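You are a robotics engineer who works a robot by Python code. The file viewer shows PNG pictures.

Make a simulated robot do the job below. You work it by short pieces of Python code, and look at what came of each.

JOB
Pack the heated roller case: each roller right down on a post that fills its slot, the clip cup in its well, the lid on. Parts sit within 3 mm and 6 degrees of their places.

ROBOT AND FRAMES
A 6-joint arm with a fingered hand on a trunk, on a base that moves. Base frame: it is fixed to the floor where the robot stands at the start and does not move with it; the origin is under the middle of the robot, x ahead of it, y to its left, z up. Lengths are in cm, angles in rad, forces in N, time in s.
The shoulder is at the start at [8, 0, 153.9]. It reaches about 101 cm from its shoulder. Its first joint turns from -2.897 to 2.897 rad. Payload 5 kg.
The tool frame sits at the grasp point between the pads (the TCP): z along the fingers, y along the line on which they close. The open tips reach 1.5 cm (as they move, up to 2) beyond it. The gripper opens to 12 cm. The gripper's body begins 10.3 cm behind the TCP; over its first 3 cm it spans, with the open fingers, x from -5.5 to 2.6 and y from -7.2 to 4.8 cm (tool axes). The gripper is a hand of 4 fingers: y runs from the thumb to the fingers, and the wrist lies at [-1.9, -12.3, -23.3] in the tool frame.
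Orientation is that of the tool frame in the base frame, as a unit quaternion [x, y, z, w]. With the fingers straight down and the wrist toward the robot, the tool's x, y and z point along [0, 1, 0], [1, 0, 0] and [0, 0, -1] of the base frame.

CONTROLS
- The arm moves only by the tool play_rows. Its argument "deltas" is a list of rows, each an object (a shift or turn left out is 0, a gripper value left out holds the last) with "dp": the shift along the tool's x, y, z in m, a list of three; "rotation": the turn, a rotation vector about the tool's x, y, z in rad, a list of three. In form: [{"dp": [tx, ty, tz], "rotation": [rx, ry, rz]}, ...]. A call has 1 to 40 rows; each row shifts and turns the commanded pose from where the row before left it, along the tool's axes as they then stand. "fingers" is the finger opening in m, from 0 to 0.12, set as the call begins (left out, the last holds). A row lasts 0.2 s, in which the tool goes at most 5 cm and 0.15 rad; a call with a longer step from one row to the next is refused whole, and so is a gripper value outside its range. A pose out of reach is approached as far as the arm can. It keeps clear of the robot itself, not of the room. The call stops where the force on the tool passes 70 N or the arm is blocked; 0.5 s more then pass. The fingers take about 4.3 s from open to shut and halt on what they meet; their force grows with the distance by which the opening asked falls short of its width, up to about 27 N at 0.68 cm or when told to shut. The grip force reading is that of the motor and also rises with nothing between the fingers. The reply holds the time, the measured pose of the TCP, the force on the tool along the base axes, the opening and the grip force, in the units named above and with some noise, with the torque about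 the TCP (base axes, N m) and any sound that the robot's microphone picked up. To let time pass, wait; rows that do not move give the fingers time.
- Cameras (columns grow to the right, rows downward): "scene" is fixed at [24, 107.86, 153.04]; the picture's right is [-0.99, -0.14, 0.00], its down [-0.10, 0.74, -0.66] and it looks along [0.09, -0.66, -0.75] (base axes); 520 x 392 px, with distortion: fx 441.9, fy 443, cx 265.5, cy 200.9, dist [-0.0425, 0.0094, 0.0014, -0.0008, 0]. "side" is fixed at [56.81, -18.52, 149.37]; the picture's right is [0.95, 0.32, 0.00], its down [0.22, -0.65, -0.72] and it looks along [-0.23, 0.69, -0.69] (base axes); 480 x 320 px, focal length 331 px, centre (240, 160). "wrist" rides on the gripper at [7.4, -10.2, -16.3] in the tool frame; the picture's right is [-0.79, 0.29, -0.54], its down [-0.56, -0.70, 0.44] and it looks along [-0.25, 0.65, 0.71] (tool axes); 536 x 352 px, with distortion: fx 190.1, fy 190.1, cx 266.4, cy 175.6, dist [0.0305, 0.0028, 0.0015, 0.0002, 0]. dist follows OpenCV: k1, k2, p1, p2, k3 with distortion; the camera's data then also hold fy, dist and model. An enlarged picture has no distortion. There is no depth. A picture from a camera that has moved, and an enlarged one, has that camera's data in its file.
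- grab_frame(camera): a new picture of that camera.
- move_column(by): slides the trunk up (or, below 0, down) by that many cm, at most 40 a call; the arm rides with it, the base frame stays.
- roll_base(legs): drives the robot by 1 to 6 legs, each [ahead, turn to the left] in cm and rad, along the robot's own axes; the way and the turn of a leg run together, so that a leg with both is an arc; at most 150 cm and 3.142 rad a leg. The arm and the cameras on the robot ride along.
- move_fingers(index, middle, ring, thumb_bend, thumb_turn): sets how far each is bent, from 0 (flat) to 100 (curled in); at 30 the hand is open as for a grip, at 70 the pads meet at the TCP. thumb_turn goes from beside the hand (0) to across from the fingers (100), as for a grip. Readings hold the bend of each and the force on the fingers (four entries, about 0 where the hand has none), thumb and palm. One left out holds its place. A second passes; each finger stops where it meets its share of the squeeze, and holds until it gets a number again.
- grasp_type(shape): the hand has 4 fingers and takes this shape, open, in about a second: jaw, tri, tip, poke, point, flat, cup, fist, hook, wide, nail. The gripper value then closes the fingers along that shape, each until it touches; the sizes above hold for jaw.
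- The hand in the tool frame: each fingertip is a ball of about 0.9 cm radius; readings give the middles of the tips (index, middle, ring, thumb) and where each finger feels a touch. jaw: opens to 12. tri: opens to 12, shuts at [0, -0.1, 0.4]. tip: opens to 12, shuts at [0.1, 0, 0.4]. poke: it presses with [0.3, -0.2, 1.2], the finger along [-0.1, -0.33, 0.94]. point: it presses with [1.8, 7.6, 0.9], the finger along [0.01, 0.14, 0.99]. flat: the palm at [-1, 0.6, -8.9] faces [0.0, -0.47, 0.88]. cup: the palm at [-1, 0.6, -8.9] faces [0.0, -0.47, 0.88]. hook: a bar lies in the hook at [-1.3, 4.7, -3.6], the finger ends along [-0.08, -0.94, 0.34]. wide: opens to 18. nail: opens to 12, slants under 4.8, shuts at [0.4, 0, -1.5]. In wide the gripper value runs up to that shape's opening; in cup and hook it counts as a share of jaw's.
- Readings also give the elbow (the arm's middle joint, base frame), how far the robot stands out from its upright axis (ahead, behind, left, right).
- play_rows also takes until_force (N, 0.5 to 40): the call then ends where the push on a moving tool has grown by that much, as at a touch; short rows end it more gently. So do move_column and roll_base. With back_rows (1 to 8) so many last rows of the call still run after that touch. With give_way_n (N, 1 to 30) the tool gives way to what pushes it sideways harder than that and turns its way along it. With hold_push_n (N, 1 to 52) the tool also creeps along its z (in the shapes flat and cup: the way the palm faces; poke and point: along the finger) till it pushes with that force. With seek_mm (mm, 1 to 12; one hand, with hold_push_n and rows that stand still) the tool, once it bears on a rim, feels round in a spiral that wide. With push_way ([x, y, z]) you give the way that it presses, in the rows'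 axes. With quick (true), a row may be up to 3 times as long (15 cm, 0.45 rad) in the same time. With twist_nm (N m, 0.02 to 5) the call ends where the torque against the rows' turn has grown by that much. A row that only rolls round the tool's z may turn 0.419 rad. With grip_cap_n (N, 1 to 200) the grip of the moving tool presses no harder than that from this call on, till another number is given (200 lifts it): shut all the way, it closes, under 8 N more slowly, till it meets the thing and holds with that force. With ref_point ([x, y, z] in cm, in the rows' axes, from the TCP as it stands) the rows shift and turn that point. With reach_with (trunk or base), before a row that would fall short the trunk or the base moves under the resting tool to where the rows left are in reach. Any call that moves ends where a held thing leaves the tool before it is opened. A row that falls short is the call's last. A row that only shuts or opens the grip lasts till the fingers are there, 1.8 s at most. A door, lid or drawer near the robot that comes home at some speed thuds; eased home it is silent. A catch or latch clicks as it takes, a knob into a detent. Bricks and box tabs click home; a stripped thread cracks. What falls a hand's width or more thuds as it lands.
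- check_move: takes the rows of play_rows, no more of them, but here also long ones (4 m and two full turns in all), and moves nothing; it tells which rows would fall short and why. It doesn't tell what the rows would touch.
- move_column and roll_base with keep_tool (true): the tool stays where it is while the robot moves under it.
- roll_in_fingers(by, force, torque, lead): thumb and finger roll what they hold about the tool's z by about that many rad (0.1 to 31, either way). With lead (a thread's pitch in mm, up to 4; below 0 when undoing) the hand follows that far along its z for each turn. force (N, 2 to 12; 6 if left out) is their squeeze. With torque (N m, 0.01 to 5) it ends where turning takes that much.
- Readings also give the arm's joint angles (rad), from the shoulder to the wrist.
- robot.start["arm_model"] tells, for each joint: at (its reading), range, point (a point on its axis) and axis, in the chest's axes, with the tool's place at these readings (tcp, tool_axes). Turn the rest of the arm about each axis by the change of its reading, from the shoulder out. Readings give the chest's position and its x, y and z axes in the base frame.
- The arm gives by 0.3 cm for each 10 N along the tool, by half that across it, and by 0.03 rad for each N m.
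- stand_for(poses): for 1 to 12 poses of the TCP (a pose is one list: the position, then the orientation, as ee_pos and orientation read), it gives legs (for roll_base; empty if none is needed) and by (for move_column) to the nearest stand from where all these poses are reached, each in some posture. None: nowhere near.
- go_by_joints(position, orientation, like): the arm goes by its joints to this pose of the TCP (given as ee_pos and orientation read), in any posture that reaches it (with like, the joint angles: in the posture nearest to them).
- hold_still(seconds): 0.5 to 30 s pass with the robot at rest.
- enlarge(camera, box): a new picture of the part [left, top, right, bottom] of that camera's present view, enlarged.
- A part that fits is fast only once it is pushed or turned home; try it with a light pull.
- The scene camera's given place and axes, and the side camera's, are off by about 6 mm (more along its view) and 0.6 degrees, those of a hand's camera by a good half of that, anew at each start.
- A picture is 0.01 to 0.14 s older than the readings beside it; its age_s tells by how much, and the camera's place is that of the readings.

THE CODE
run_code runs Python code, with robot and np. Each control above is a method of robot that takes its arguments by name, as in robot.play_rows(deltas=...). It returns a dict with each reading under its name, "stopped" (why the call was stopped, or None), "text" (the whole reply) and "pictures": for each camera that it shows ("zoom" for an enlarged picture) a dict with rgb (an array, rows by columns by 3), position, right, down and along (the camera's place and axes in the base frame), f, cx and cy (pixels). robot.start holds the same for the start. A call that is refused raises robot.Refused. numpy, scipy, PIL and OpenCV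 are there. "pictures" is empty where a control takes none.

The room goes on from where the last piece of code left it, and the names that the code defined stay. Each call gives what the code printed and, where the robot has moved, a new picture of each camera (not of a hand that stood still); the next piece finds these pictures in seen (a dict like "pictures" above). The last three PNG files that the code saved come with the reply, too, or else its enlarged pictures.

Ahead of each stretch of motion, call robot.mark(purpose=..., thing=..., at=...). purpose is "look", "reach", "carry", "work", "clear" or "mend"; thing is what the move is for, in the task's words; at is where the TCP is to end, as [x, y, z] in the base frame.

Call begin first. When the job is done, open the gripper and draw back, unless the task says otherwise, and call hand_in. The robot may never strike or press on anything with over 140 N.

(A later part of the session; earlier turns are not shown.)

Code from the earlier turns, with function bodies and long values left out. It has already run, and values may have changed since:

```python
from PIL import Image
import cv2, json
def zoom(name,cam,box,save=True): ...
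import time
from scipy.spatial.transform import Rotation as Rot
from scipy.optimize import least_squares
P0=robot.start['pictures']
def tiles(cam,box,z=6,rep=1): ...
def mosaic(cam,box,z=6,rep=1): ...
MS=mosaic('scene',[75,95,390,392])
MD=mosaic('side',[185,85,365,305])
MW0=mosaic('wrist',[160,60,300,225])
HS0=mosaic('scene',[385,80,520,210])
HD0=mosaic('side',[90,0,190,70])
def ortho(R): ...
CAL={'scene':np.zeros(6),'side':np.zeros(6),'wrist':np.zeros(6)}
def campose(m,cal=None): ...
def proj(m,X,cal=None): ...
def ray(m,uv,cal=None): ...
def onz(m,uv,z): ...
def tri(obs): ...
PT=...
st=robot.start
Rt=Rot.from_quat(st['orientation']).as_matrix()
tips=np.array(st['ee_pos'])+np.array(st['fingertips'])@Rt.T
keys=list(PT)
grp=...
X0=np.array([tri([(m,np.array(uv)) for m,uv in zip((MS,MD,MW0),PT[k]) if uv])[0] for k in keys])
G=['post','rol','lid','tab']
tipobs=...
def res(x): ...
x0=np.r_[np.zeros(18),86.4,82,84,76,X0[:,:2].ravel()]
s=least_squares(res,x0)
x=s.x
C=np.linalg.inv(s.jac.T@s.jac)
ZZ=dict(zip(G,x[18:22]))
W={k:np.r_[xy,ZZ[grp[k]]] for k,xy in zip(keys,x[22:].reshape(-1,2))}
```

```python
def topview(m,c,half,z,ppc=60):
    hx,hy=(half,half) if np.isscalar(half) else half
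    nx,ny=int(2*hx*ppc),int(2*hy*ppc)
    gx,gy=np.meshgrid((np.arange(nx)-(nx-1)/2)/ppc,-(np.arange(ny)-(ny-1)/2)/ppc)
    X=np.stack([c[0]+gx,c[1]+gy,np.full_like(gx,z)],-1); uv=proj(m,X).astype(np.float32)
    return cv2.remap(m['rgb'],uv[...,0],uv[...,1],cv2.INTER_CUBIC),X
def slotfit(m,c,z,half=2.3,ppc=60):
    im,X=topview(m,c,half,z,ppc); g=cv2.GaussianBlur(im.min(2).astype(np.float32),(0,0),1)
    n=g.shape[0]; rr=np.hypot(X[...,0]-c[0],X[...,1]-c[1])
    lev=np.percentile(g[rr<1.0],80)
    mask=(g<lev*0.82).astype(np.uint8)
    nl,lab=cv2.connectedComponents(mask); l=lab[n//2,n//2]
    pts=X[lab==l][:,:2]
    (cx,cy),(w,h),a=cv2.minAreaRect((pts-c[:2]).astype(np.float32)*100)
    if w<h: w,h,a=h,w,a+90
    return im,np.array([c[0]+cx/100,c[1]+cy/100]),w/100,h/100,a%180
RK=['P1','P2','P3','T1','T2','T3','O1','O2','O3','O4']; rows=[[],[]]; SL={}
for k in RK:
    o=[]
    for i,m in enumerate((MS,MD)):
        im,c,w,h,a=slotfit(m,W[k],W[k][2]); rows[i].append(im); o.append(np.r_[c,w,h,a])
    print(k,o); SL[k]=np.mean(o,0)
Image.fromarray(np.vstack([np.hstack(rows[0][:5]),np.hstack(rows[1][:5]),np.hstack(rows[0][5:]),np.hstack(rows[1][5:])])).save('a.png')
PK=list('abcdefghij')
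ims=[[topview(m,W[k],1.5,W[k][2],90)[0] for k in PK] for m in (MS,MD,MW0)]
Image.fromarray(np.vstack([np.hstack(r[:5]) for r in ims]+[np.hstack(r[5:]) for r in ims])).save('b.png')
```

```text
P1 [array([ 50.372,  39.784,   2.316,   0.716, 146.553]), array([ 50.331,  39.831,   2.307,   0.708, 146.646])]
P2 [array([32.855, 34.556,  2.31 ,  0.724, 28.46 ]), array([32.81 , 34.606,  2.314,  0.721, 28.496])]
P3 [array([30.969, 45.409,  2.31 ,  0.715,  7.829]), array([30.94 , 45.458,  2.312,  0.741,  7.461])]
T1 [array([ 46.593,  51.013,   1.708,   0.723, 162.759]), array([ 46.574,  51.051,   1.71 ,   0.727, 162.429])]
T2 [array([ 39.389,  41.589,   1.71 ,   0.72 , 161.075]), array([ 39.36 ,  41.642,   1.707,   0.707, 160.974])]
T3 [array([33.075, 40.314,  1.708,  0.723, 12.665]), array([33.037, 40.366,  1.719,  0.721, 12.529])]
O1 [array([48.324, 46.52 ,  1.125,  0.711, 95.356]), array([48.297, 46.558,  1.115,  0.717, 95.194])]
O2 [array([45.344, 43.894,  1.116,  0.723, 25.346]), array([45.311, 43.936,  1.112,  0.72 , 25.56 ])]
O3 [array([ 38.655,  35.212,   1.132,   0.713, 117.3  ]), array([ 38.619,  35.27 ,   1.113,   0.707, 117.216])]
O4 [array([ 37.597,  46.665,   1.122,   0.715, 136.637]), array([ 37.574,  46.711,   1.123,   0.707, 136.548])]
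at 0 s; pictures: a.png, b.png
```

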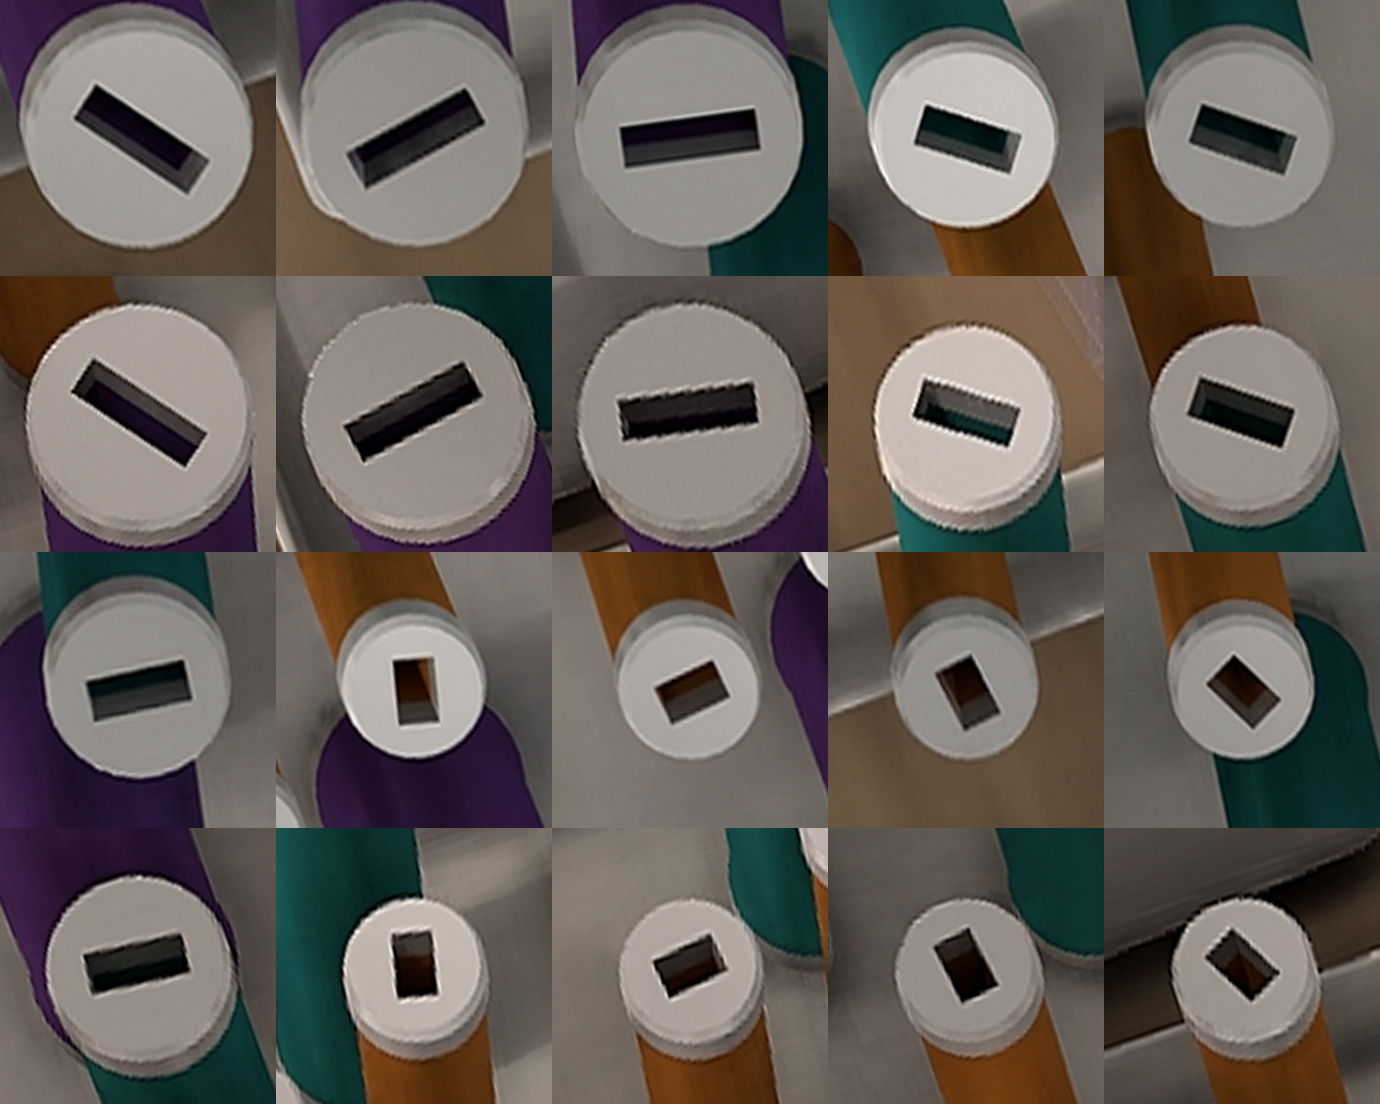

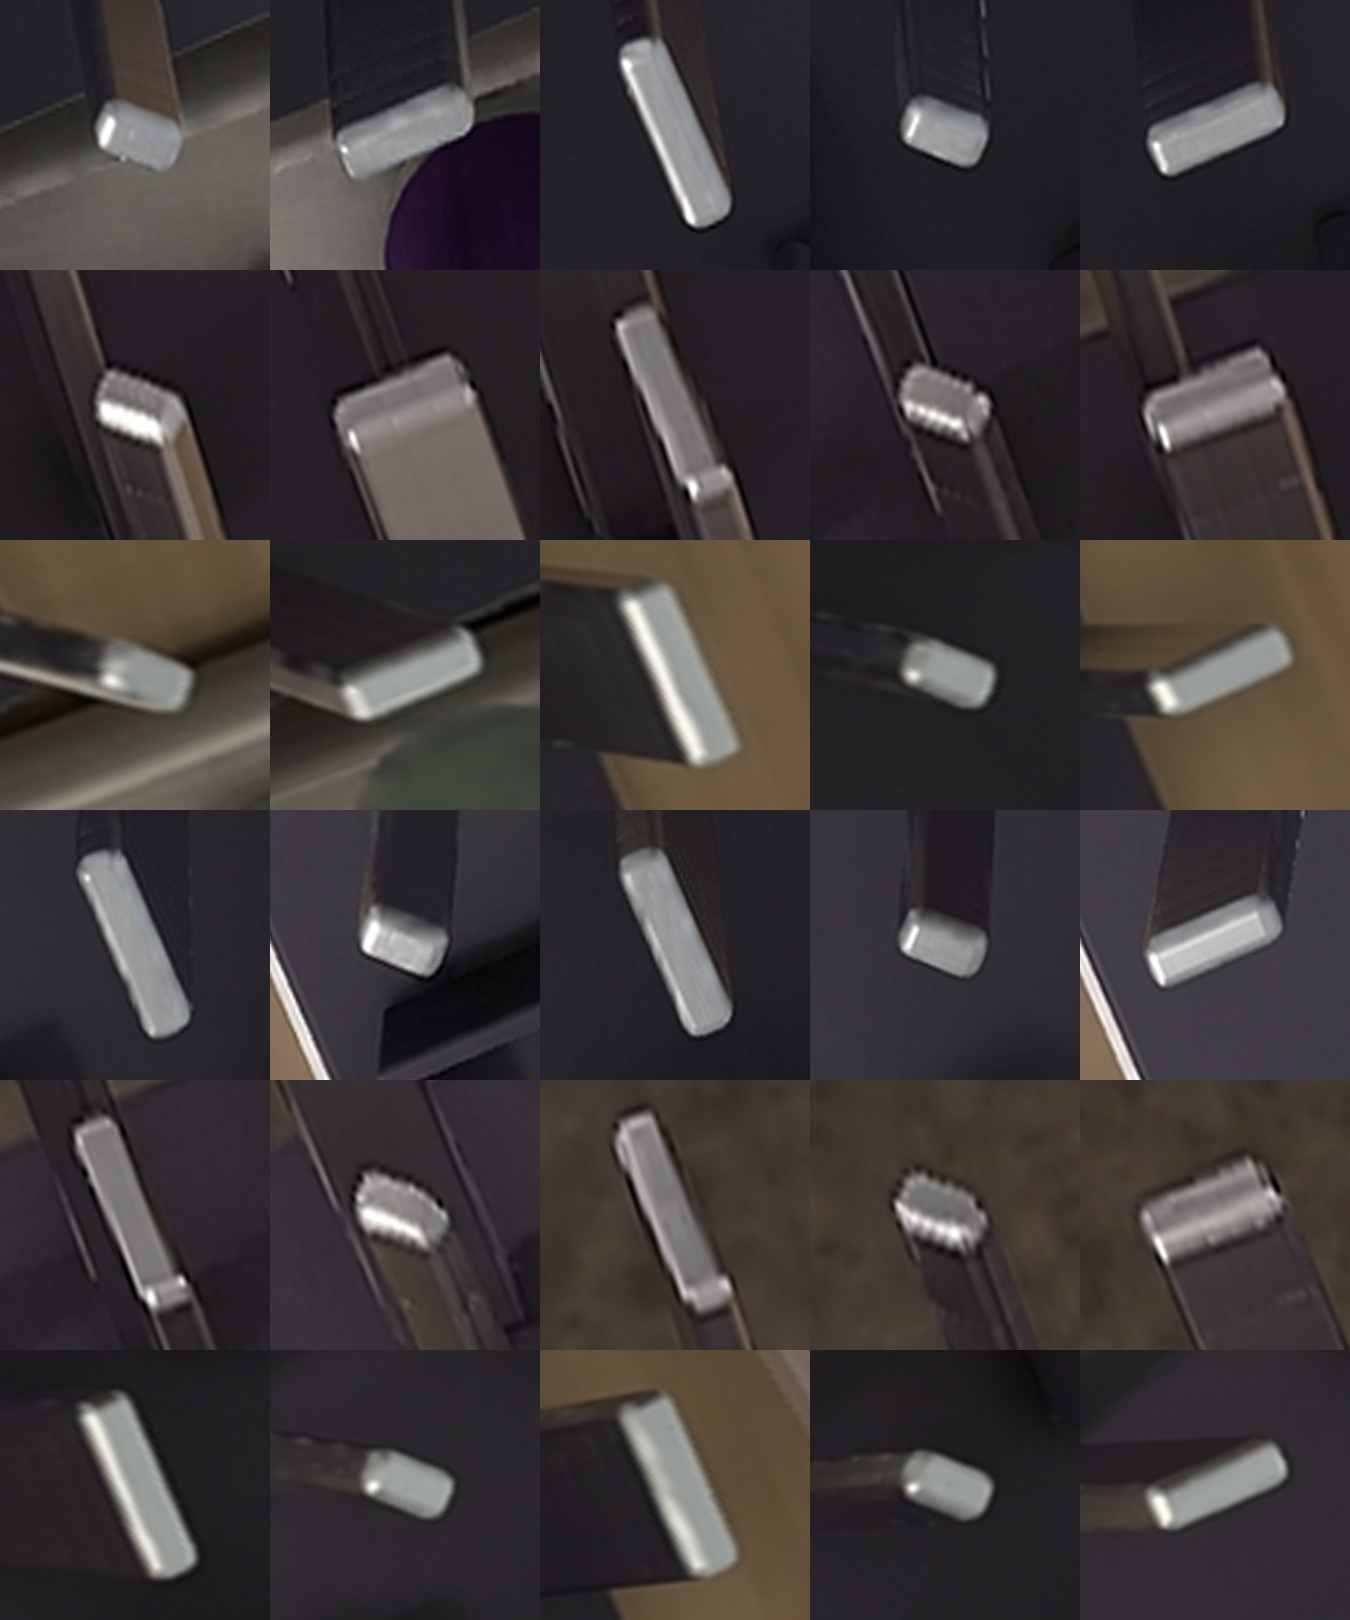

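```python
def crop(m,box,s=3,gam=0.6,grid=20):
    x0,y0,x1,y1=[int(v) for v in box]
    im=m['rgb'][y0:y1,x0:x1].astype(np.float32)/255
    im=(im**gam*255).astype(np.uint8)
    im=cv2.resize(im,None,fx=s,fy=s,interpolation=cv2.INTER_CUBIC)
    if grid:
        for x in range((x0//grid+1)*grid,x1,grid):
            u=int((x-x0+.5)*s); cv2.line(im,(u,0),(u,8),(255,255,0)); cv2.putText(im,str(x),(u-14,20),0,.38,(255,255,0))
            for y in range((y0//grid+1)*grid,y1,grid): cv2.circle(im,(u,int((y-y0+.5)*s)),1,(255,255,0),-1)
        for y in range((y0//grid+1)*grid,y1,grid):
            v=int((y-y0+.5)*s); cv2.line(im,(0,v),(8,v),(255,255,0)); cv2.putText(im,str(y),(10,v+4),0,.38,(255,255,0))
    return im
def sv(n,*ims):
    H=max(i.shape[0] for i in ims)
    Image.fromarray(np.hstack([np.pad(i,((0,H-i.shape[0]),(0,4),(0,0))) for i in ims])).save(n+'.png')
Q={'deck1':((993,889),(448,379),None),'deck2':((1479,786),(105,397),(630,880)),'deck3':((1740,1366),(106,136),(127,792)),'deck4':((1171,1518),(402,122),(192,446)),
'well1':((1350,825),(208,356),(620,769)),'well2':((1471,800),(124,360),(618,849)),'well3':((1563,1010),(122,247),(438,818)),'well4':((1436,1040),(203,244),(444,729)),
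'postb_bot':((1266,908),(272,345),None),'posth_bot':((1249,1388),None,(255,518)),
'cup1':((951,117),(380,1188),None),'cup2':((1018,94),(283,1225),None),'cup3':((1113,192),(212,1024),None),'cup4':((1046,217),(298,995),None)}
for k,v in Q.items():
    X,e=tri([(m,np.array(uv)) for m,uv in zip((MS,MD,MW0),v) if uv]); print(k,X.round(2),e); W[k]=X
sv('a',crop(MS,[1320,770,1600,1080]),crop(MD,[90,225,240,480],3.6))
sv('b',crop(MS,[930,80,1130,320],3.5),crop(MD,[195,980,400,1295],3))
sv('c',crop(MS,[1120,1440,1280,1610],4),crop(MS,[1640,1300,1800,1470],4))
```

```text
deck1 [37.9  55.15 81.27] [array([-1. ,  0.1]), array([-0.7, -0. ])]
deck2 [22.   48.4  81.29] [array([-1.6, -0.7]), array([ 1.4, -1.2]), array([-0.4,  2.8])]
deck3 [13.02 69.13 81.29] [array([-0.4, -1.4]), array([0.2, 0.1]), array([-1.3,  0.1])]
deck4 [28.9  76.04 81.22] [array([-1.9, -1.2]), array([-1.5,  0.9]), array([-1. , -1.6])]
well1 [26.27 51.58 82.52] [array([-2. , -3.8]), array([-0.7, -0. ]), array([-2.9,  0.2])]
well2 [22.32 50.05 82.48] [array([-3.2, -0.4]), array([-0.6, -1.1]), array([-0.6,  1.7])]
well3 [18.7  58.29 82.53] [array([1.6, 1.5]), array([-0.6,  0.7]), array([ 1.2, -1.7])]
well4 [22.68 59.94 82.52] [array([-0.3,  0.3]), array([-1.3,  0.6]), array([ 0. , -1.5])]
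postb_bot [28.63 54.69 81.34] [array([ 1.1, -0.2]), array([0.7, 0.1])]
posth_bot [27.18 71.91 81.5 ] [array([-1.3, -2.5]), array([-1.9,  0.2])]
cup1 [47.67 13.32 81.21] [array([-0.6,  0. ]), array([-0.7, -0.1])]
cup2 [44.95 11.03 81.08] [array([ 1.8, -0.2]), array([2.3, 0.2])]
cup3 [39.7  17.47 81.11] [array([-0.2,  0. ]), array([-0.2, -0. ])]
cup4 [42.32 19.63 81.17] [array([-1.6,  0.2]), array([-1.8, -0.2])]
at 0 s; pictures: a.png, b.png, c.png
```

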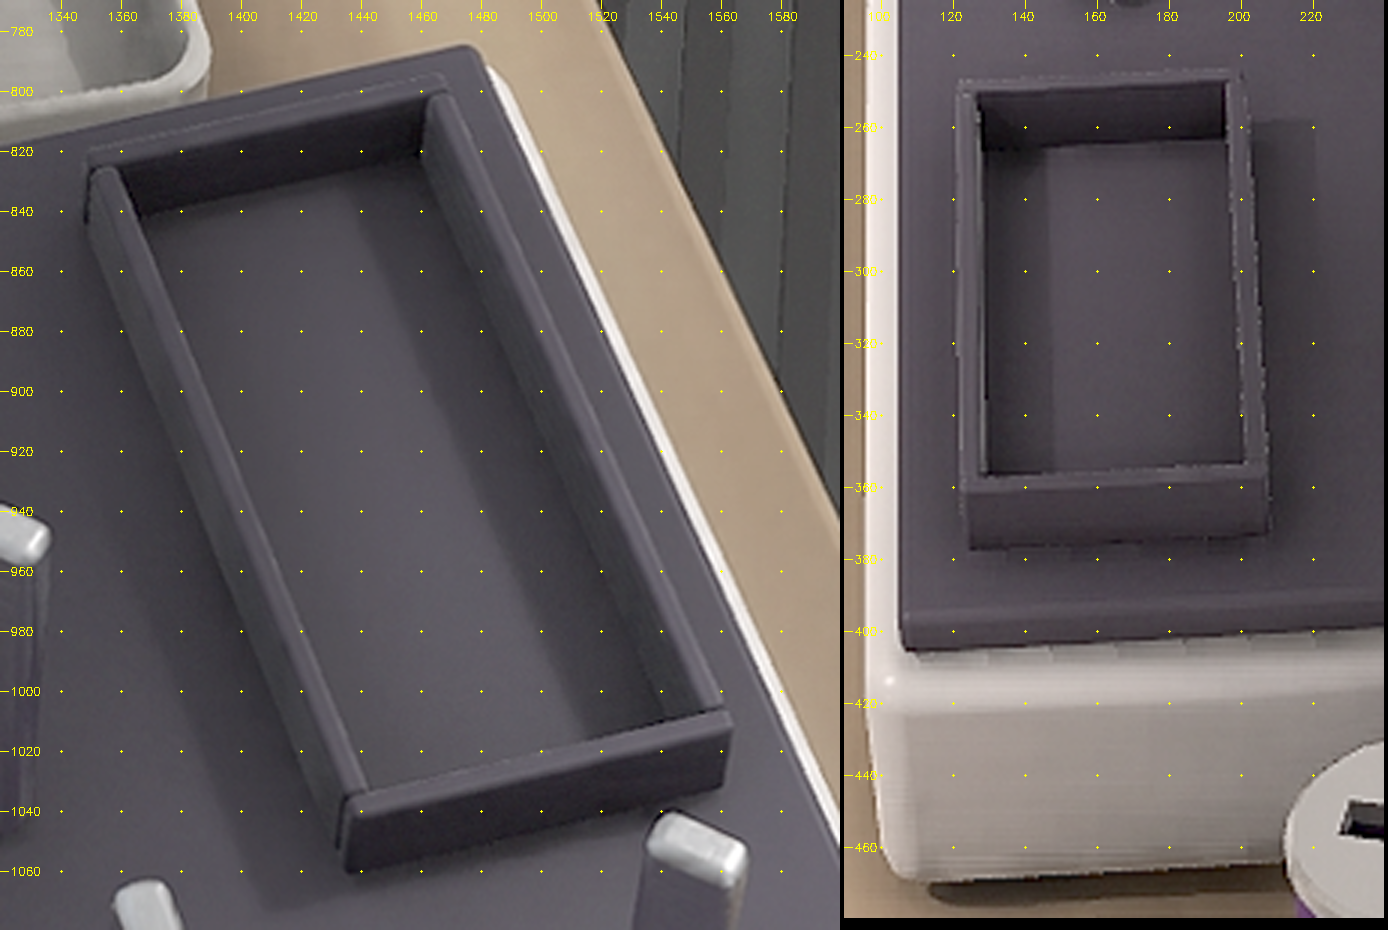

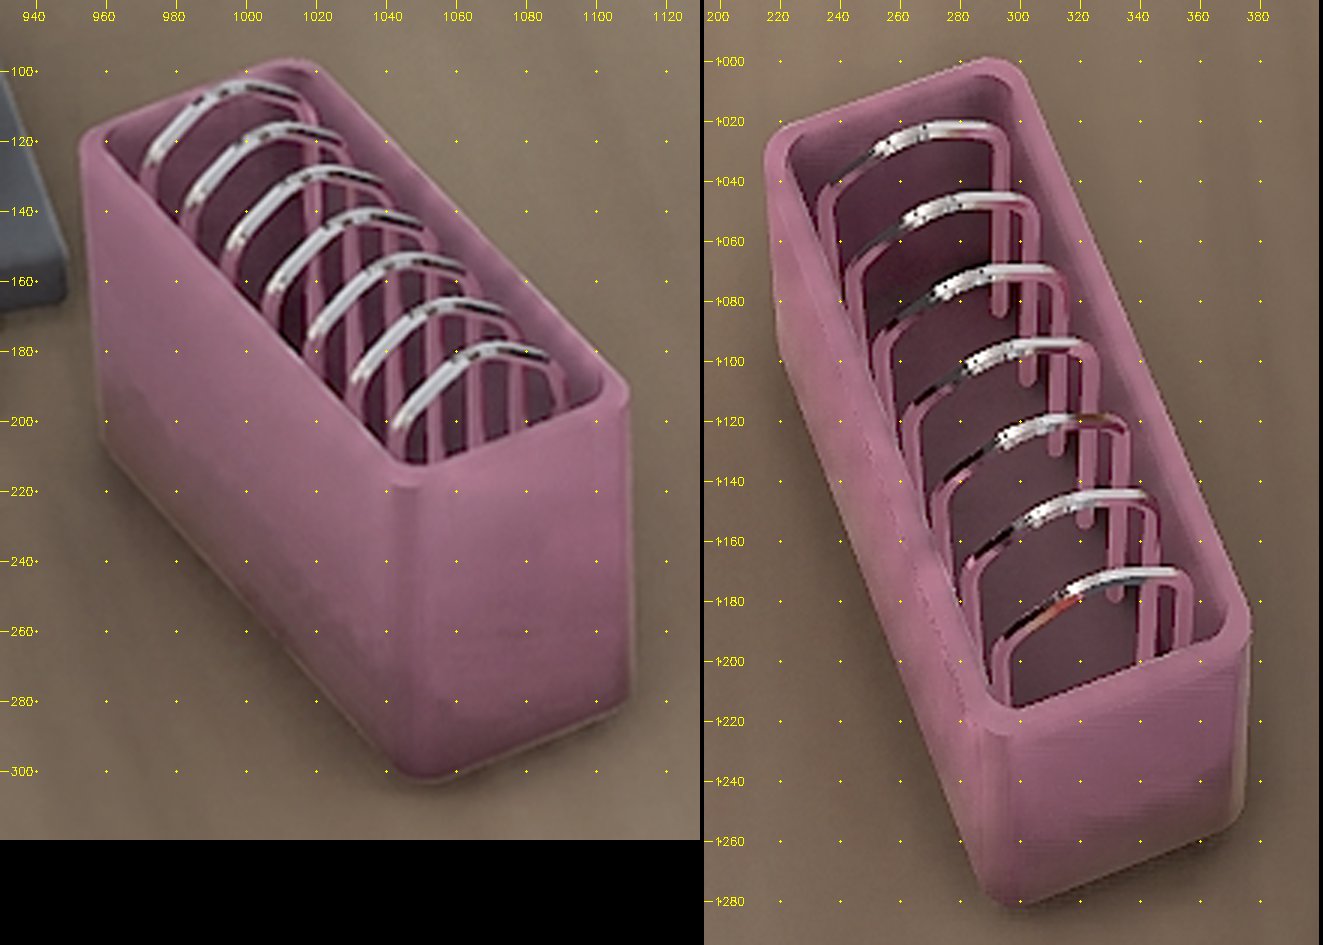

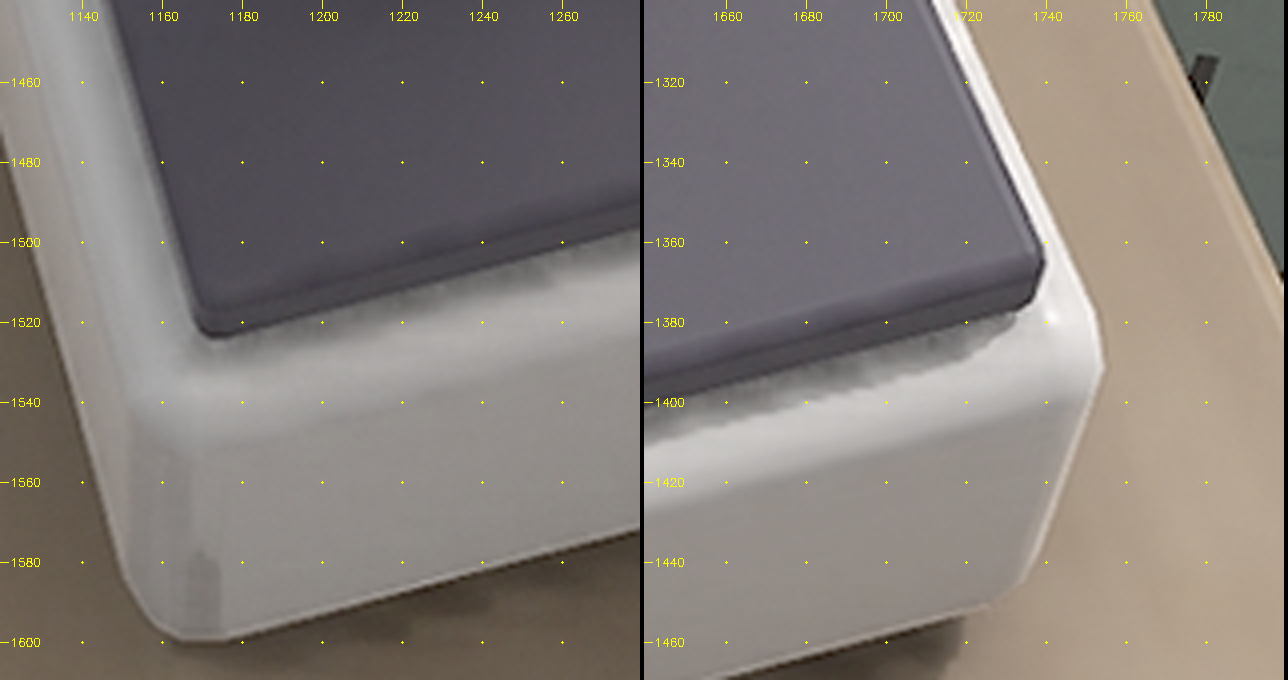

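```python
AM=robot.start['arm_model']; q0=np.array(AM['at']); PTS=np.array(AM['point']); AX=np.array(AM['axis']); RNG=np.array(AM['range'])
J=[0,1,3,4,5,6]
def rotm(a,t):
    K=np.array([[0,-a[2],a[1]],[a[2],0,-a[0]],[-a[1],a[0],0]]); return np.eye(3)+np.sin(t)*K+(1-np.cos(t))*K@K
AXn=[a/np.linalg.norm(a) if np.linalg.norm(a)>0 else a for a in AX]
def fk(q,full=False):
    R=np.eye(3);t=np.zeros(3);ps=[];ax=[]
    for j in J:
        ps.append(R@PTS[j]+t);ax.append(R@AXn[j])
        Rj=rotm(AXn[j],q[j]-q0[j]); t=R@(PTS[j]-Rj@PTS[j])+t; R=R@Rj
    p=R@np.array(AM['tcp'])+t; Rt=R@np.array(AM['tool_axes']).T
    return (p,Rt,np.array(ps),np.array(ax)) if full else (p,Rt)
def Rdown(yaw):
    a=np.radians(yaw); y=np.array([np.cos(a),np.sin(a),0]); z=np.array([0,0,-1.]); return np.array([np.cross(y,z),y,z]).T
def ik(p,R,q,chest=(0.07,-0.02,153.91),it=60):
    q=np.array(q,float); p=np.array(p)-chest
    for i in range(it):
        pp,RR,ps,ax=fk(q,True); e=np.r_[p-pp,30*Rot.from_matrix(R@RR.T).as_rotvec()]
        if np.linalg.norm(e)<1e-3: break
        Jm=np.vstack([np.cross(ax,pp-ps).T,30*ax.T]); dq=np.linalg.solve(Jm.T@Jm+1.0*np.eye(6),Jm.T@e)
        dq*=min(1,0.4/np.abs(dq).max()); q[J]+=dq
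    return q,np.linalg.norm(e)
def margin(q): return np.min(np.minimum(q-RNG[:,0],RNG[:,1]-q)[J])
for h in (153.9,143.9):
  for name,p in (('j',[17,67.5,92]),('h',[27,72,86]),('b',[28.7,54.6,95]),('P2',[32.8,34.5,81.5]),('P2up',[32.8,34.5,93]),('P1',[50.3,39.8,81.5]),('cup',[43.6,15.4,80]),('lid',[49.5,73.5,85.5])):
    out=[]
    base=np.degrees(np.arctan2(p[1],p[0]-8))
    qb,e=ik(p,Rdown(base),[-np.radians(base),.7,0,1.0,0,-1.2,1.0],(0,0,h))
    for sgn in (-1,1):
        q=qb.copy(); last=None
        for d in range(0,181,5):
            q,e=ik(p,Rdown(base+sgn*d),q,(0,0,h))
            if e>.05 or margin(q)<0.05: break
            last=base+sgn*d
        out.append(None if last is None else round(last))
    print(h,name,round(base),out,qb.round(2))
```

```text
153.9 j 82 [7, 137] [-1.4   0.47  0.    1.09  0.03 -0.92 -0.04]
153.9 h 75 [None, None] [-1.28  0.74  0.    0.45  0.03 -0.54 -0.05]
153.9 b 69 [-61, 184] [-1.17  0.21  0.    1.58  0.03 -1.14 -0.05]
153.9 P2 54 [-106, 219] [-0.88 -0.17  0.    1.6   0.05 -0.79 -0.09]
153.9 P2up 54 [-41, 154] [-0.88 -0.19  0.    1.96  0.04 -1.13 -0.07]
153.9 P1 43 [-42, 108] [-0.71  0.24  0.    1.14  0.04 -0.73 -0.06]
153.9 cup 23 [-137, 188] [-0.34 -0.24  0.    1.63  0.06 -0.74 -0.11]
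153.9 lid 61 [None, None] [-1.03  0.9   0.    0.2   0.   -0.4  -0.02]
143.9 j 82 [-18, 162] [-1.4   0.48  0.    1.38  0.02 -1.21 -0.04]
143.9 h 75 [20, 110] [-1.28  0.67  0.    0.86  0.02 -0.89 -0.04]
143.9 b 69 [-16, 169] [-1.17  0.26  0.    1.8   0.03 -1.42 -0.04]
143.9 P2 54 [-46, 159] [-0.88 -0.19  0.    1.92  0.04 -1.09 -0.07]
143.9 P2up 54 [-16, 129] [-0.88 -0.13  0.    2.21  0.04 -1.44 -0.06]
143.9 P1 43 [-77, 148] [-0.71  0.19  0.    1.49  0.03 -1.04 -0.05]
143.9 cup 23 [-77, 128] [-0.34 -0.28  0.    1.95  0.05 -1.03 -0.08]
143.9 lid 61 [None, None] [-1.03  0.99  0.    0.28  0.02 -0.61 -0.03]
at 0 s; pictures: none, as the robot has not moved
```

```python
robot.mark(purpose='reach',thing='roller',at=[37.6,46.7,81.4])
r=robot.grasp_type(shape='tri'); print(r['text']); LAST=r
HS1=mosaic('scene',[385,80,520,210]); HD1=mosaic('side',[90,0,190,70])
sv('a',crop(HS1,[0,0,830,800],1,.7,100),crop(HD1,[100,0,600,400],2,.7,50))
```

```text
t: 0.9
ee_pos: [3.6, 59.48, 107.14]
orientation: [0.707, 0.707, 0.0, -0.001]
wrist_force: [-0.6, -0.4, -0.4]
ft_torque: [-0.04, 0.03, -0.02]
finger_gap: 11.83
gripper_force: 0.2
shape: tri
bend: [31.0, 30.0, 94.0, 30.0, 97.0]
finger forces: [0.0, 0.0, 0.1, 0.0, 0.0, 0.0]
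fingertips: [[1.12, 6.82, 0.4], [-1.13, 6.9, 0.39], [-3.3, -0.89, -6.31], [-0.02, -7.02, 0.21]]
joint angles: [-1.852, 0.611, 0.0, 1.3, -0.693, -2.011, 1.578]
elbow: [0.66, 25.47, 122.86]
trunk travel left (down, up): [-81.8, 2.2]
robot x, y, heading: [0.15, 0.27, 0.001]
stands out: [29.6, 29.6, 68.6, 33.8]
chest position: [0.06, -0.02, 153.91]
chest axes: [[1.0, 0.0, 0.0001], [0.0, 1.0, -0.0002], [-0.0001, 0.0002, 1.0]]
at 1 s; pictures: scene, wrist, side, a.png
```

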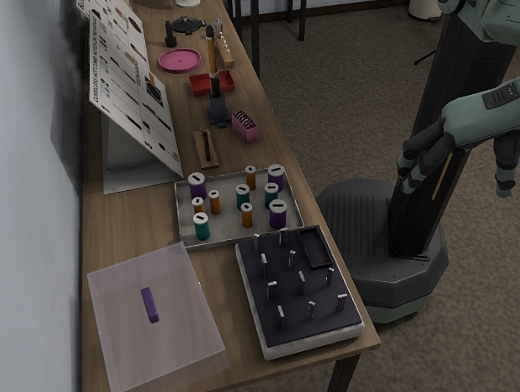

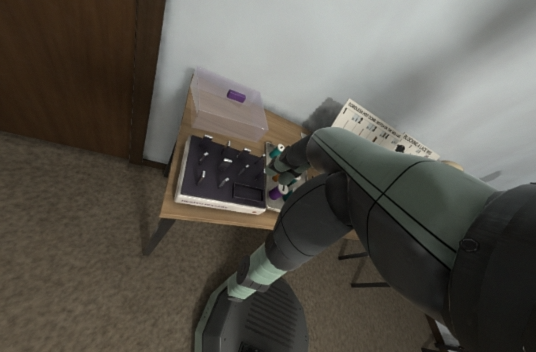

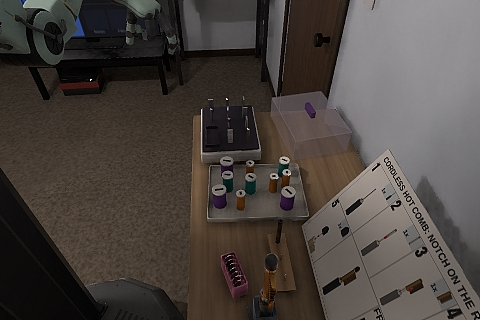

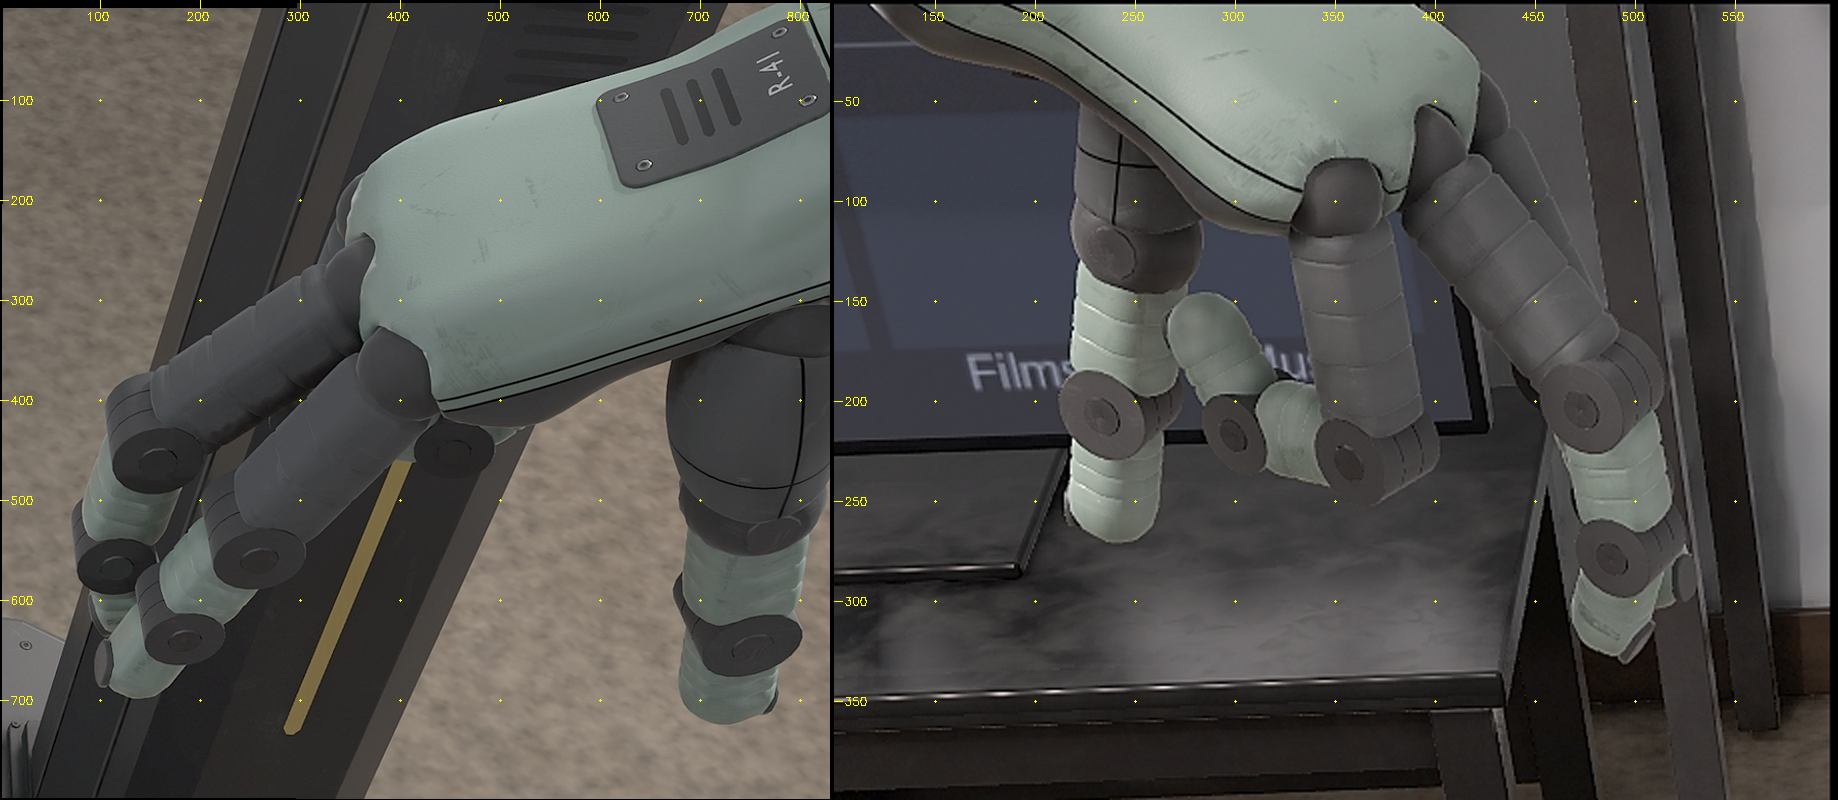

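```python
CASEANG=23.5
# fit the grid of posts
gi={'a':(1,-1.5),'b':(0,-1.5),'c':(1,-.5),'d':(0,-.5),'e':(1,.5),'f':(0,.5),'g':(-1,.5),'h':(1,1.5),'i':(0,1.5),'j':(-1,1.5)}
zc=np.array([complex(*gi[k]) for k in PK]); wc=np.array([complex(*W[k][:2]) for k in PK])
co=np.linalg.lstsq(np.c_[zc,np.ones(10)],wc,rcond=None)[0]; print(abs(co[0]),np.degrees(np.angle(co[0])),co[1],np.abs(zc*co[0]+co[1]-wc).max())
CASEANG=np.degrees(np.angle(co[0]))
POST={k:np.array([(complex(*gi[k])*co[0]+co[1]).real,(complex(*gi[k])*co[0]+co[1]).imag]) for k in PK}
PCL=dict(a='O',d='O',g='O',i='O',b='T',e='T',j='T',c='P',f='P',h='P')
PANG={'O':CASEANG+135,'T':CASEANG,'P':CASEANG+90}
RAD={'O':1.1,'T':1.45,'P':1.8}
def gc(r): return np.sqrt((r+.9)**2-1.12**2)+r-0.9
def segd(p,a,b):
    t=np.clip(((p-a)@(b-a))/((b-a)@(b-a)),0,1); return np.linalg.norm(p-a-t[...,None]*(b-a),axis=-1)
YW=np.arange(-90,200,1.)
def clr(c,cl,o,ro,extra):
    g=gc(RAD[cl])+extra; d=o-c; a=np.radians(YW)
    p=np.stack([-np.sin(a)*d[0]+np.cos(a)*d[1],np.cos(a)*d[0]+np.sin(a)*d[1]+.14],-1)
    f=[segd(p,np.array([s*1.12,g/2+.9]),np.array([s*1.12,g/2+1.7]))-.95 for s in(-1,1)]+[segd(p,np.array([0,-g/2-1]),np.array([0,-g/2-1.8]))-1.05]
    return np.min(f,0)-ro
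def feas(xy,zs,h):
    out=np.full(len(YW),9.)
    for z in zs:
        p=np.r_[xy,z]; base=np.degrees(np.arctan2(p[1],p[0]-8)); b=round(base/5)*5
        qb,e=ik(p,Rdown(b),[-np.radians(base),.5,0,1.3,0,-1.0,0],(0,0,h)); ys=[];ms=[]
        for sgn in(-1,1):
            q=qb.copy();ok=True
            for d in range(0 if sgn<0 else 5,181,5):
                if ok:
                    q,e=ik(p,Rdown(b+sgn*d),q,(0,0,h),25); m=min(margin(q),q[3]-.35,-q[5]-.25); ok=e<.05 and m>0
                ys.append(b+sgn*d); ms.append(m if ok else -1)
        o=np.argsort(ys); out=np.minimum(out,np.interp(YW,np.array(ys)[o],np.array(ms)[o]))
    return out
FE={}
for h in (146,142,138):
    FE[h]={**{k:feas(SL[k][:2],(81.6,94.5),h) for k in RK},**{k:feas(POST[k],(86.4,94.5),h) for k in PK}}
    print(h,{k:(int(YW[v>.1].min()),int(YW[v>.1].max())) for k,v in FE[h].items()})
```

```text
5.472315798508749 23.403126879688802 (25.43478825429201+62.15127460162139j) 0.04070535221421595
146 {'P1': (-46, 135), 'P2': (-15, 125), 'P3': (-14, 145), 'T1': (-30, 120), 'T2': (-26, 137), 'T3': (-15, 135), 'O1': (-45, 125), 'O2': (-38, 145), 'O3': (-23, 124), 'O4': (-26, 150), 'a': (-40, 153), 'b': (-21, 174), 'c': (-19, 139), 'd': (-30, 160), 'e': (5, 124), 'f': (-10, 143), 'g': (-20, 160), 'h': (30, 104), 'i': (15, 125), 'j': (5, 143)}
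142 {'P1': (-35, 131), 'P2': (-5, 114), 'P3': (-4, 134), 'T1': (-42, 130), 'T2': (-16, 126), 'T3': (-5, 124), 'O1': (-37, 138), 'O2': (-28, 136), 'O3': (-14, 114), 'O4': (-16, 137), 'a': (-23, 164), 'b': (-10, 158), 'c': (-28, 149), 'd': (-16, 170), 'e': (-5, 134), 'f': (-20, 153), 'g': (-13, 170), 'h': (16, 115), 'i': (5, 135), 'j': (-5, 153)}
138 {'P1': (-25, 119), 'P2': (7, 101), 'P3': (6, 123), 'T1': (-29, 140), 'T2': (-6, 115), 'T3': (6, 112), 'O1': (-26, 136), 'O2': (-18, 124), 'O3': (-3, 102), 'O4': (-6, 126), 'a': (-12, 156), 'b': (0, 145), 'c': (-20, 155), 'd': (-5, 163), 'e': (-15, 140), 'f': (-17, 160), 'g': (-1, 178), 'h': (7, 125), 'i': (-5, 144), 'j': (-15, 160)}
at 1 s; pictures: none, as the robot has not moved
```

```python
print('sign corner',tri([(MS,np.array((663,507))),(MD,np.array((702,847)))]))
print('rod',tri([(MS,np.array((794,233))),(MD,np.array((574,817)))]))
def undist(cam,uv):
    p=P0[cam]; return np.array(uv,float)
FS=dict(P0['scene'],cam='scene'); FD=dict(P0['side'],cam='side')
print('sign top',tri([(MS,np.array((90,38))),(FD,np.array((388,149)))]))
print('comb top',tri([(FS,np.array((211,27))),(MD,np.array((522,1035)))]))
h=142
from functools import lru_cache
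pen=lambda c: np.exp(-np.minimum(c,2.0)/0.35)*10
CT={(k,o):pen(clr(SL[k][:2],k[0],SL[o][:2],RAD[o[0]]+.1,1.4)) for k in RK for o in RK if o!=k}
CF={(k,o):pen(clr(POST[k],PCL[k],POST[o],RAD[PCL[o]]+.1,1.0)) for k in PK for o in PK if o!=k}
CE={(k,o):pen(clr(POST[k],PCL[k],POST[o],{'O':.45,'T':.75,'P':1.0}[PCL[o]]-.3,1.0)) for k in PK for o in PK if o!=k}
fe={k:np.where(v>.08,0.3*np.exp(-v/.12),1e3) for k,v in FE[h].items()}
for k in RK:
    fe[k]=fe[k]+pen(clr(SL[k][:2],k[0],W['L1'][:2],.6,1.4))+0.5*((YW-55)/90)**2
for k in PK: fe[k]=fe[k]+0.5*((YW-65)/90)**2
@lru_cache(None)
def ct(k,rem): return fe[k]+sum(CT[k,o] for o in rem if o!=k)
@lru_cache(None)
def cp(k,free): return fe[k]+sum((CE if o in free else CF)[k,o] for o in PK if o!=k)
@lru_cache(None)
def best(rem,free):
    if not rem: return 0,()
    b=(1e9,())
    for k in rem:
        a=ct(k,rem)
        if a.min()>8: continue
        for p in free:
            if PCL[p]!=k[0]: continue
            c=cp(p,free)
            if c.min()>8: continue
            d0=int(round((PANG[k[0]]-SL[k][4])%180)); bb=(1e9,)
            for d in(d0,d0-180):
                t=(a[:len(a)-d]+c[d:]) if d>=0 else (a[-d:]+c[:d]); i=t.argmin(); y=YW[i if d>=0 else i-d]
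                bb=min(bb,(t[i]+abs(d)/300,y,y+d))
            if bb[0]>12: continue
            s,pl=best(tuple(x for x in rem if x!=k),tuple(x for x in free if x!=p))
            if s+bb[0]<b[0]: b=(s+bb[0],((k,p,bb[1],bb[2],round(bb[0],2)),)+pl)
    return b
t0=time.time(); s,PLAN=best(tuple(RK),tuple(PK)); print(s,time.time()-t0)
def report(PLAN):
    rem=[p[0] for p in PLAN]; free=[p[1] for p in PLAN]
    for k,p,y0,y1,*c in PLAN:
        rem.remove(k);free.remove(p); i0=int(y0+90);i1=int(y1+90)
        c0=min([(round(clr(SL[k][:2],k[0],SL[o][:2],RAD[o[0]]+.1,1.4)[i0],2),o) for o in rem]+[(9,'')])
        c1=min([(round(clr(POST[p],k[0],POST[o],{'O':.45,'T':.75,'P':1.0}[PCL[o]] if o in free else RAD[PCL[o]]+.1,1.0)[i1],2),o,o in free) for o in PK if o!=p])
        print(k,p,y0,y1,c,c0,c1)
report(PLAN)
```

```text
sign corner (array([55.655, 34.586, 76.628]), [array([0.6, 0. ]), array([ 0.6, -0. ])])
rod (array([50.841, 27.665, 85.839]), [array([0.2, 0. ]), array([0.2, 0. ])])
sign top (array([ 69.34 ,  40.715, 102.374]), [array([2.1, 0.7]), array([ 0.3, -0.1])])
comb top (array([ 52.409,   8.478, 102.511]), [array([-1.2, -0. ]), array([-11.2,  -0.5])])
16.872314487112686 2.563201427459717
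T1 e 20.0 61.0 [np.float64(0.99)] (np.float64(2.41), 'O1') (np.float64(1.27), 'h', True)
O1 a -16.0 47.0 [np.float64(1.77)] (np.float64(1.15), 'O2') (np.float64(0.94), 'b', True)
O4 g 51.0 73.0 [np.float64(1.09)] (np.float64(1.64), 'T3') (np.float64(1.0), 'j', True)
T2 b 115.0 157.0 [np.float64(1.84)] (np.float64(1.44), 'O3') (np.float64(1.32), 'd', True)
T3 j 13.0 24.0 [np.float64(1.03)] (np.float64(2.82), 'P3') (np.float64(0.96), 'i', True)
P2 f 64.0 149.0 [np.float64(2.2)] (np.float64(1.66), 'O3') (np.float64(0.78), 'i', True)
O2 d 70.0 23.0 [np.float64(1.18)] (np.float64(3.21), 'P1') (np.float64(0.76), 'c', True)
P3 c 132.0 58.0 [np.float64(2.99)] (np.float64(6.22), 'O3') (np.float64(0.88), 'd', False)
O3 i 26.0 67.0 [np.float64(1.64)] (np.float64(6.49), 'P1') (np.float64(0.88), 'h', True)
P1 h 94.0 61.0 [np.float64(2.16)] (9, '') (np.float64(0.74), 'f', False)
at 1 s; pictures: none, as the robot has not moved
```

```python
from scipy.spatial.transform import Slerp
LOG=[]
def rec(r,show=True):
    global LAST
    LAST=r; LOG.append({k:v for k,v in r.items() if k!='pictures'})
    if show:
        p,R=pose(); 
        print('t',r['t'],'stop',r['stopped'],'p',p,'yaw %.2f'%yawof(R),'tilt',np.degrees(R[:2,2]).round(2),'F',r['wrist_force'],'T',r['ft_torque'],'gap',r['finger_gap'],'gf',r['gripper_force'],'ff',r['finger forces'],'\n   tips',r['fingertips'],'q',r['joint angles'],'chest',r['chest position'])
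        known=('t','ee_pos','orientation','wrist_force','ft_torque','finger_gap','gripper_force','shape','bend','finger forces','fingertips','joint angles','elbow','trunk travel left (down, up)','robot x, y, heading','stands out','chest position','chest axes')
        for l in r['text'].split('\n'):
            if l.split(':')[0] not in known: print('   >>',l)
    return r
def pose(r=None):
    r=r or LAST; return np.array(r['ee_pos'],float),Rot.from_quat(r['orientation']).as_matrix()
def yawof(R): return np.degrees(np.arctan2(R[1,1],R[0,1]))
def torows(ps,Rs,start=None):
    p,R=start or pose(); rows=[]
    for pn,Rn in zip(ps,Rs):
        rows.append({'dp':[float(v) for v in R.T@(pn-p)/100],'rotation':[float(v) for v in Rot.from_matrix(R.T@Rn).as_rotvec()]}); p,R=pn,Rn
    return rows
def curve(pts,blend):
    pts=[np.array(p,float) for p in pts]; out=[pts[0]]
    for i in range(1,len(pts)-1):
        a,b,c=pts[i-1:i+2]; bl=blend[i-1] if not np.isscalar(blend) else blend
        b1,b2=(bl,bl) if np.isscalar(bl) else bl
        la,lc=np.linalg.norm(a-b),np.linalg.norm(c-b)
        s=b+(a-b)*min(b1/la,1 if i==1 else .5); e=b+(c-b)*min(b2/lc,1 if i==len(pts)-2 else .5)
        out+=[(1-t)**2*s+2*t*(1-t)*b+t*t*e for t in np.linspace(0,1,15)]
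    out.append(pts[-1]); out=np.array(out)
    s=np.r_[0,np.cumsum(np.linalg.norm(np.diff(out,axis=0),axis=1)+1e-9)]
    u=np.linspace(0,s[-1],400); return np.stack([np.interp(u,s,out[:,i]) for i in range(3)],1),u
def plan(pts,R1=None,blend=4,vmax=4.0,wmax=.125,rot=(0,0),acc=1.3):
    # smooth path through pts; the turn runs between rot[0] cm after the start and rot[1] cm before the end
    p,R=pose(); R1=R if R1 is None else R1
    C,u=curve([p]+list(pts),blend); L=u[-1]
    rv=Rot.from_matrix(R.T@R1).as_rotvec(); ang=np.linalg.norm(rv)
    w=np.clip((u-rot[0])/max(L-rot[0]-rot[1],1e-6),0,1); w=.5*w+.5*w*w*(3-2*w)
    dt=np.maximum(np.diff(u)/vmax,np.diff(w)*ang/wmax); T=np.r_[0,np.cumsum(dt)]
    ta=min(max(vmax/acc,1.5),np.sqrt(T[-1]*max(vmax/acc,1.5))); a=1/max(vmax/acc,1.5); v=a*ta; TT=T[-1]/v+ta
    n=max(2,int(np.ceil(TT))); t=np.linspace(0,TT,n+1)[1:]
    s=np.where(t<ta,.5*a*t*t,np.where(t>TT-ta,T[-1]-.5*a*(TT-t)**2,.5*a*ta*ta+v*(t-ta)))
    ps=np.stack([np.interp(s,T,C[:,i]) for i in range(3)],1); ws=np.interp(s,T,w)
    return ps,[R@Rot.from_rotvec(rv*x).as_matrix() for x in ws]
def iktest(ps,Rs):
    q=np.array(LAST['joint angles']); mm=9; dq=0
    for p,R in zip(ps,Rs):
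        qn,e=ik(p,R,q,LAST['chest position']); mm=min(mm,margin(qn) if e<.05 else -9); dq=max(dq,np.abs(qn-q).max()); q=qn
    return round(mm,2),round(dq,2),q.round(2)
STILL={'dp':[0,0,0],'rotation':[0,0,0]}
def go(pts,R1=None,still=0,blend=4,vmax=4.0,wmax=.125,rot=(0,0),acc=1.3,**kw):
    ps,Rs=plan(pts,R1,blend,vmax,wmax,rot,acc); t=iktest(ps,Rs); rows=torows(ps,Rs)
    print(len(rows),'rows; ik',t)
    assert t[0]>-0.01
    return rec(robot.play_rows(deltas=rows+[STILL]*still,**kw))
k='T1'; R1=Rdown(20); tgt=np.r_[SL[k][:2],85.2]-R1[:,1]*.14
robot.mark(purpose='reach',thing='medium roller',at=[float(tgt[0]),float(tgt[1]),81.6])
rec(robot.move_column(by=-11))
ps,Rs=plan([[38,52.7,92.5],tgt],R1,blend=8); print(ps, iktest(ps,Rs)); print(robot.check_move(deltas=torows(ps,Rs))['text'])
```

```text
t 2.7 stop None p [ 3.71 59.51 96.18] yaw 0.00 tilt [-0.08  0.08] F [-0.8, -0.2, -0.6] T [0.01, -0.02, 0.0] gap 11.83 gf 0.0 ff [0.0, 0.1, 0.0, 0.0, 0.1, 0.1] 
   tips [[1.12, 6.82, 0.4], [-1.13, 6.9, 0.39], [-3.3, -0.89, -6.5], [-0.02, -7.02, 0.21]] q [-1.852, 0.613, 0.0, 1.302, -0.693, -2.011, 1.578] chest [0.01, 0.09, 142.87]
[[ 4.308 59.391 96.116]
 [ 6.103 59.035 95.923]
 [ 9.095 58.44  95.602]
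 [12.869 57.691 95.197]
 [16.66  56.938 94.79 ]
 [20.45  56.185 94.383]
 [24.241 55.433 93.977]
 [28.031 54.68  93.57 ]
 [31.814 53.928 93.108]
 [35.515 53.19  92.194]
 [39.029 52.486 90.703]
 [42.267 51.833 88.697]
 [44.616 51.357 86.785]
 [45.993 51.077 85.596]
 [46.452 50.984 85.2  ]] (np.float64(0.0), np.float64(0.1), array([-1.02,  0.38,  0.  ,  1.37, -0.41, -1.24,  0.7 ]))
every row is in reach
fingertips at the last pose, as now bent (base frame): [[52.5, 54.3, 84.9], [53.3, 52.2, 84.8], [46.7, 47.5, 91.8], [39.9, 48.5, 85.1]]
at 3 s; pictures: scene, wrist, side
```

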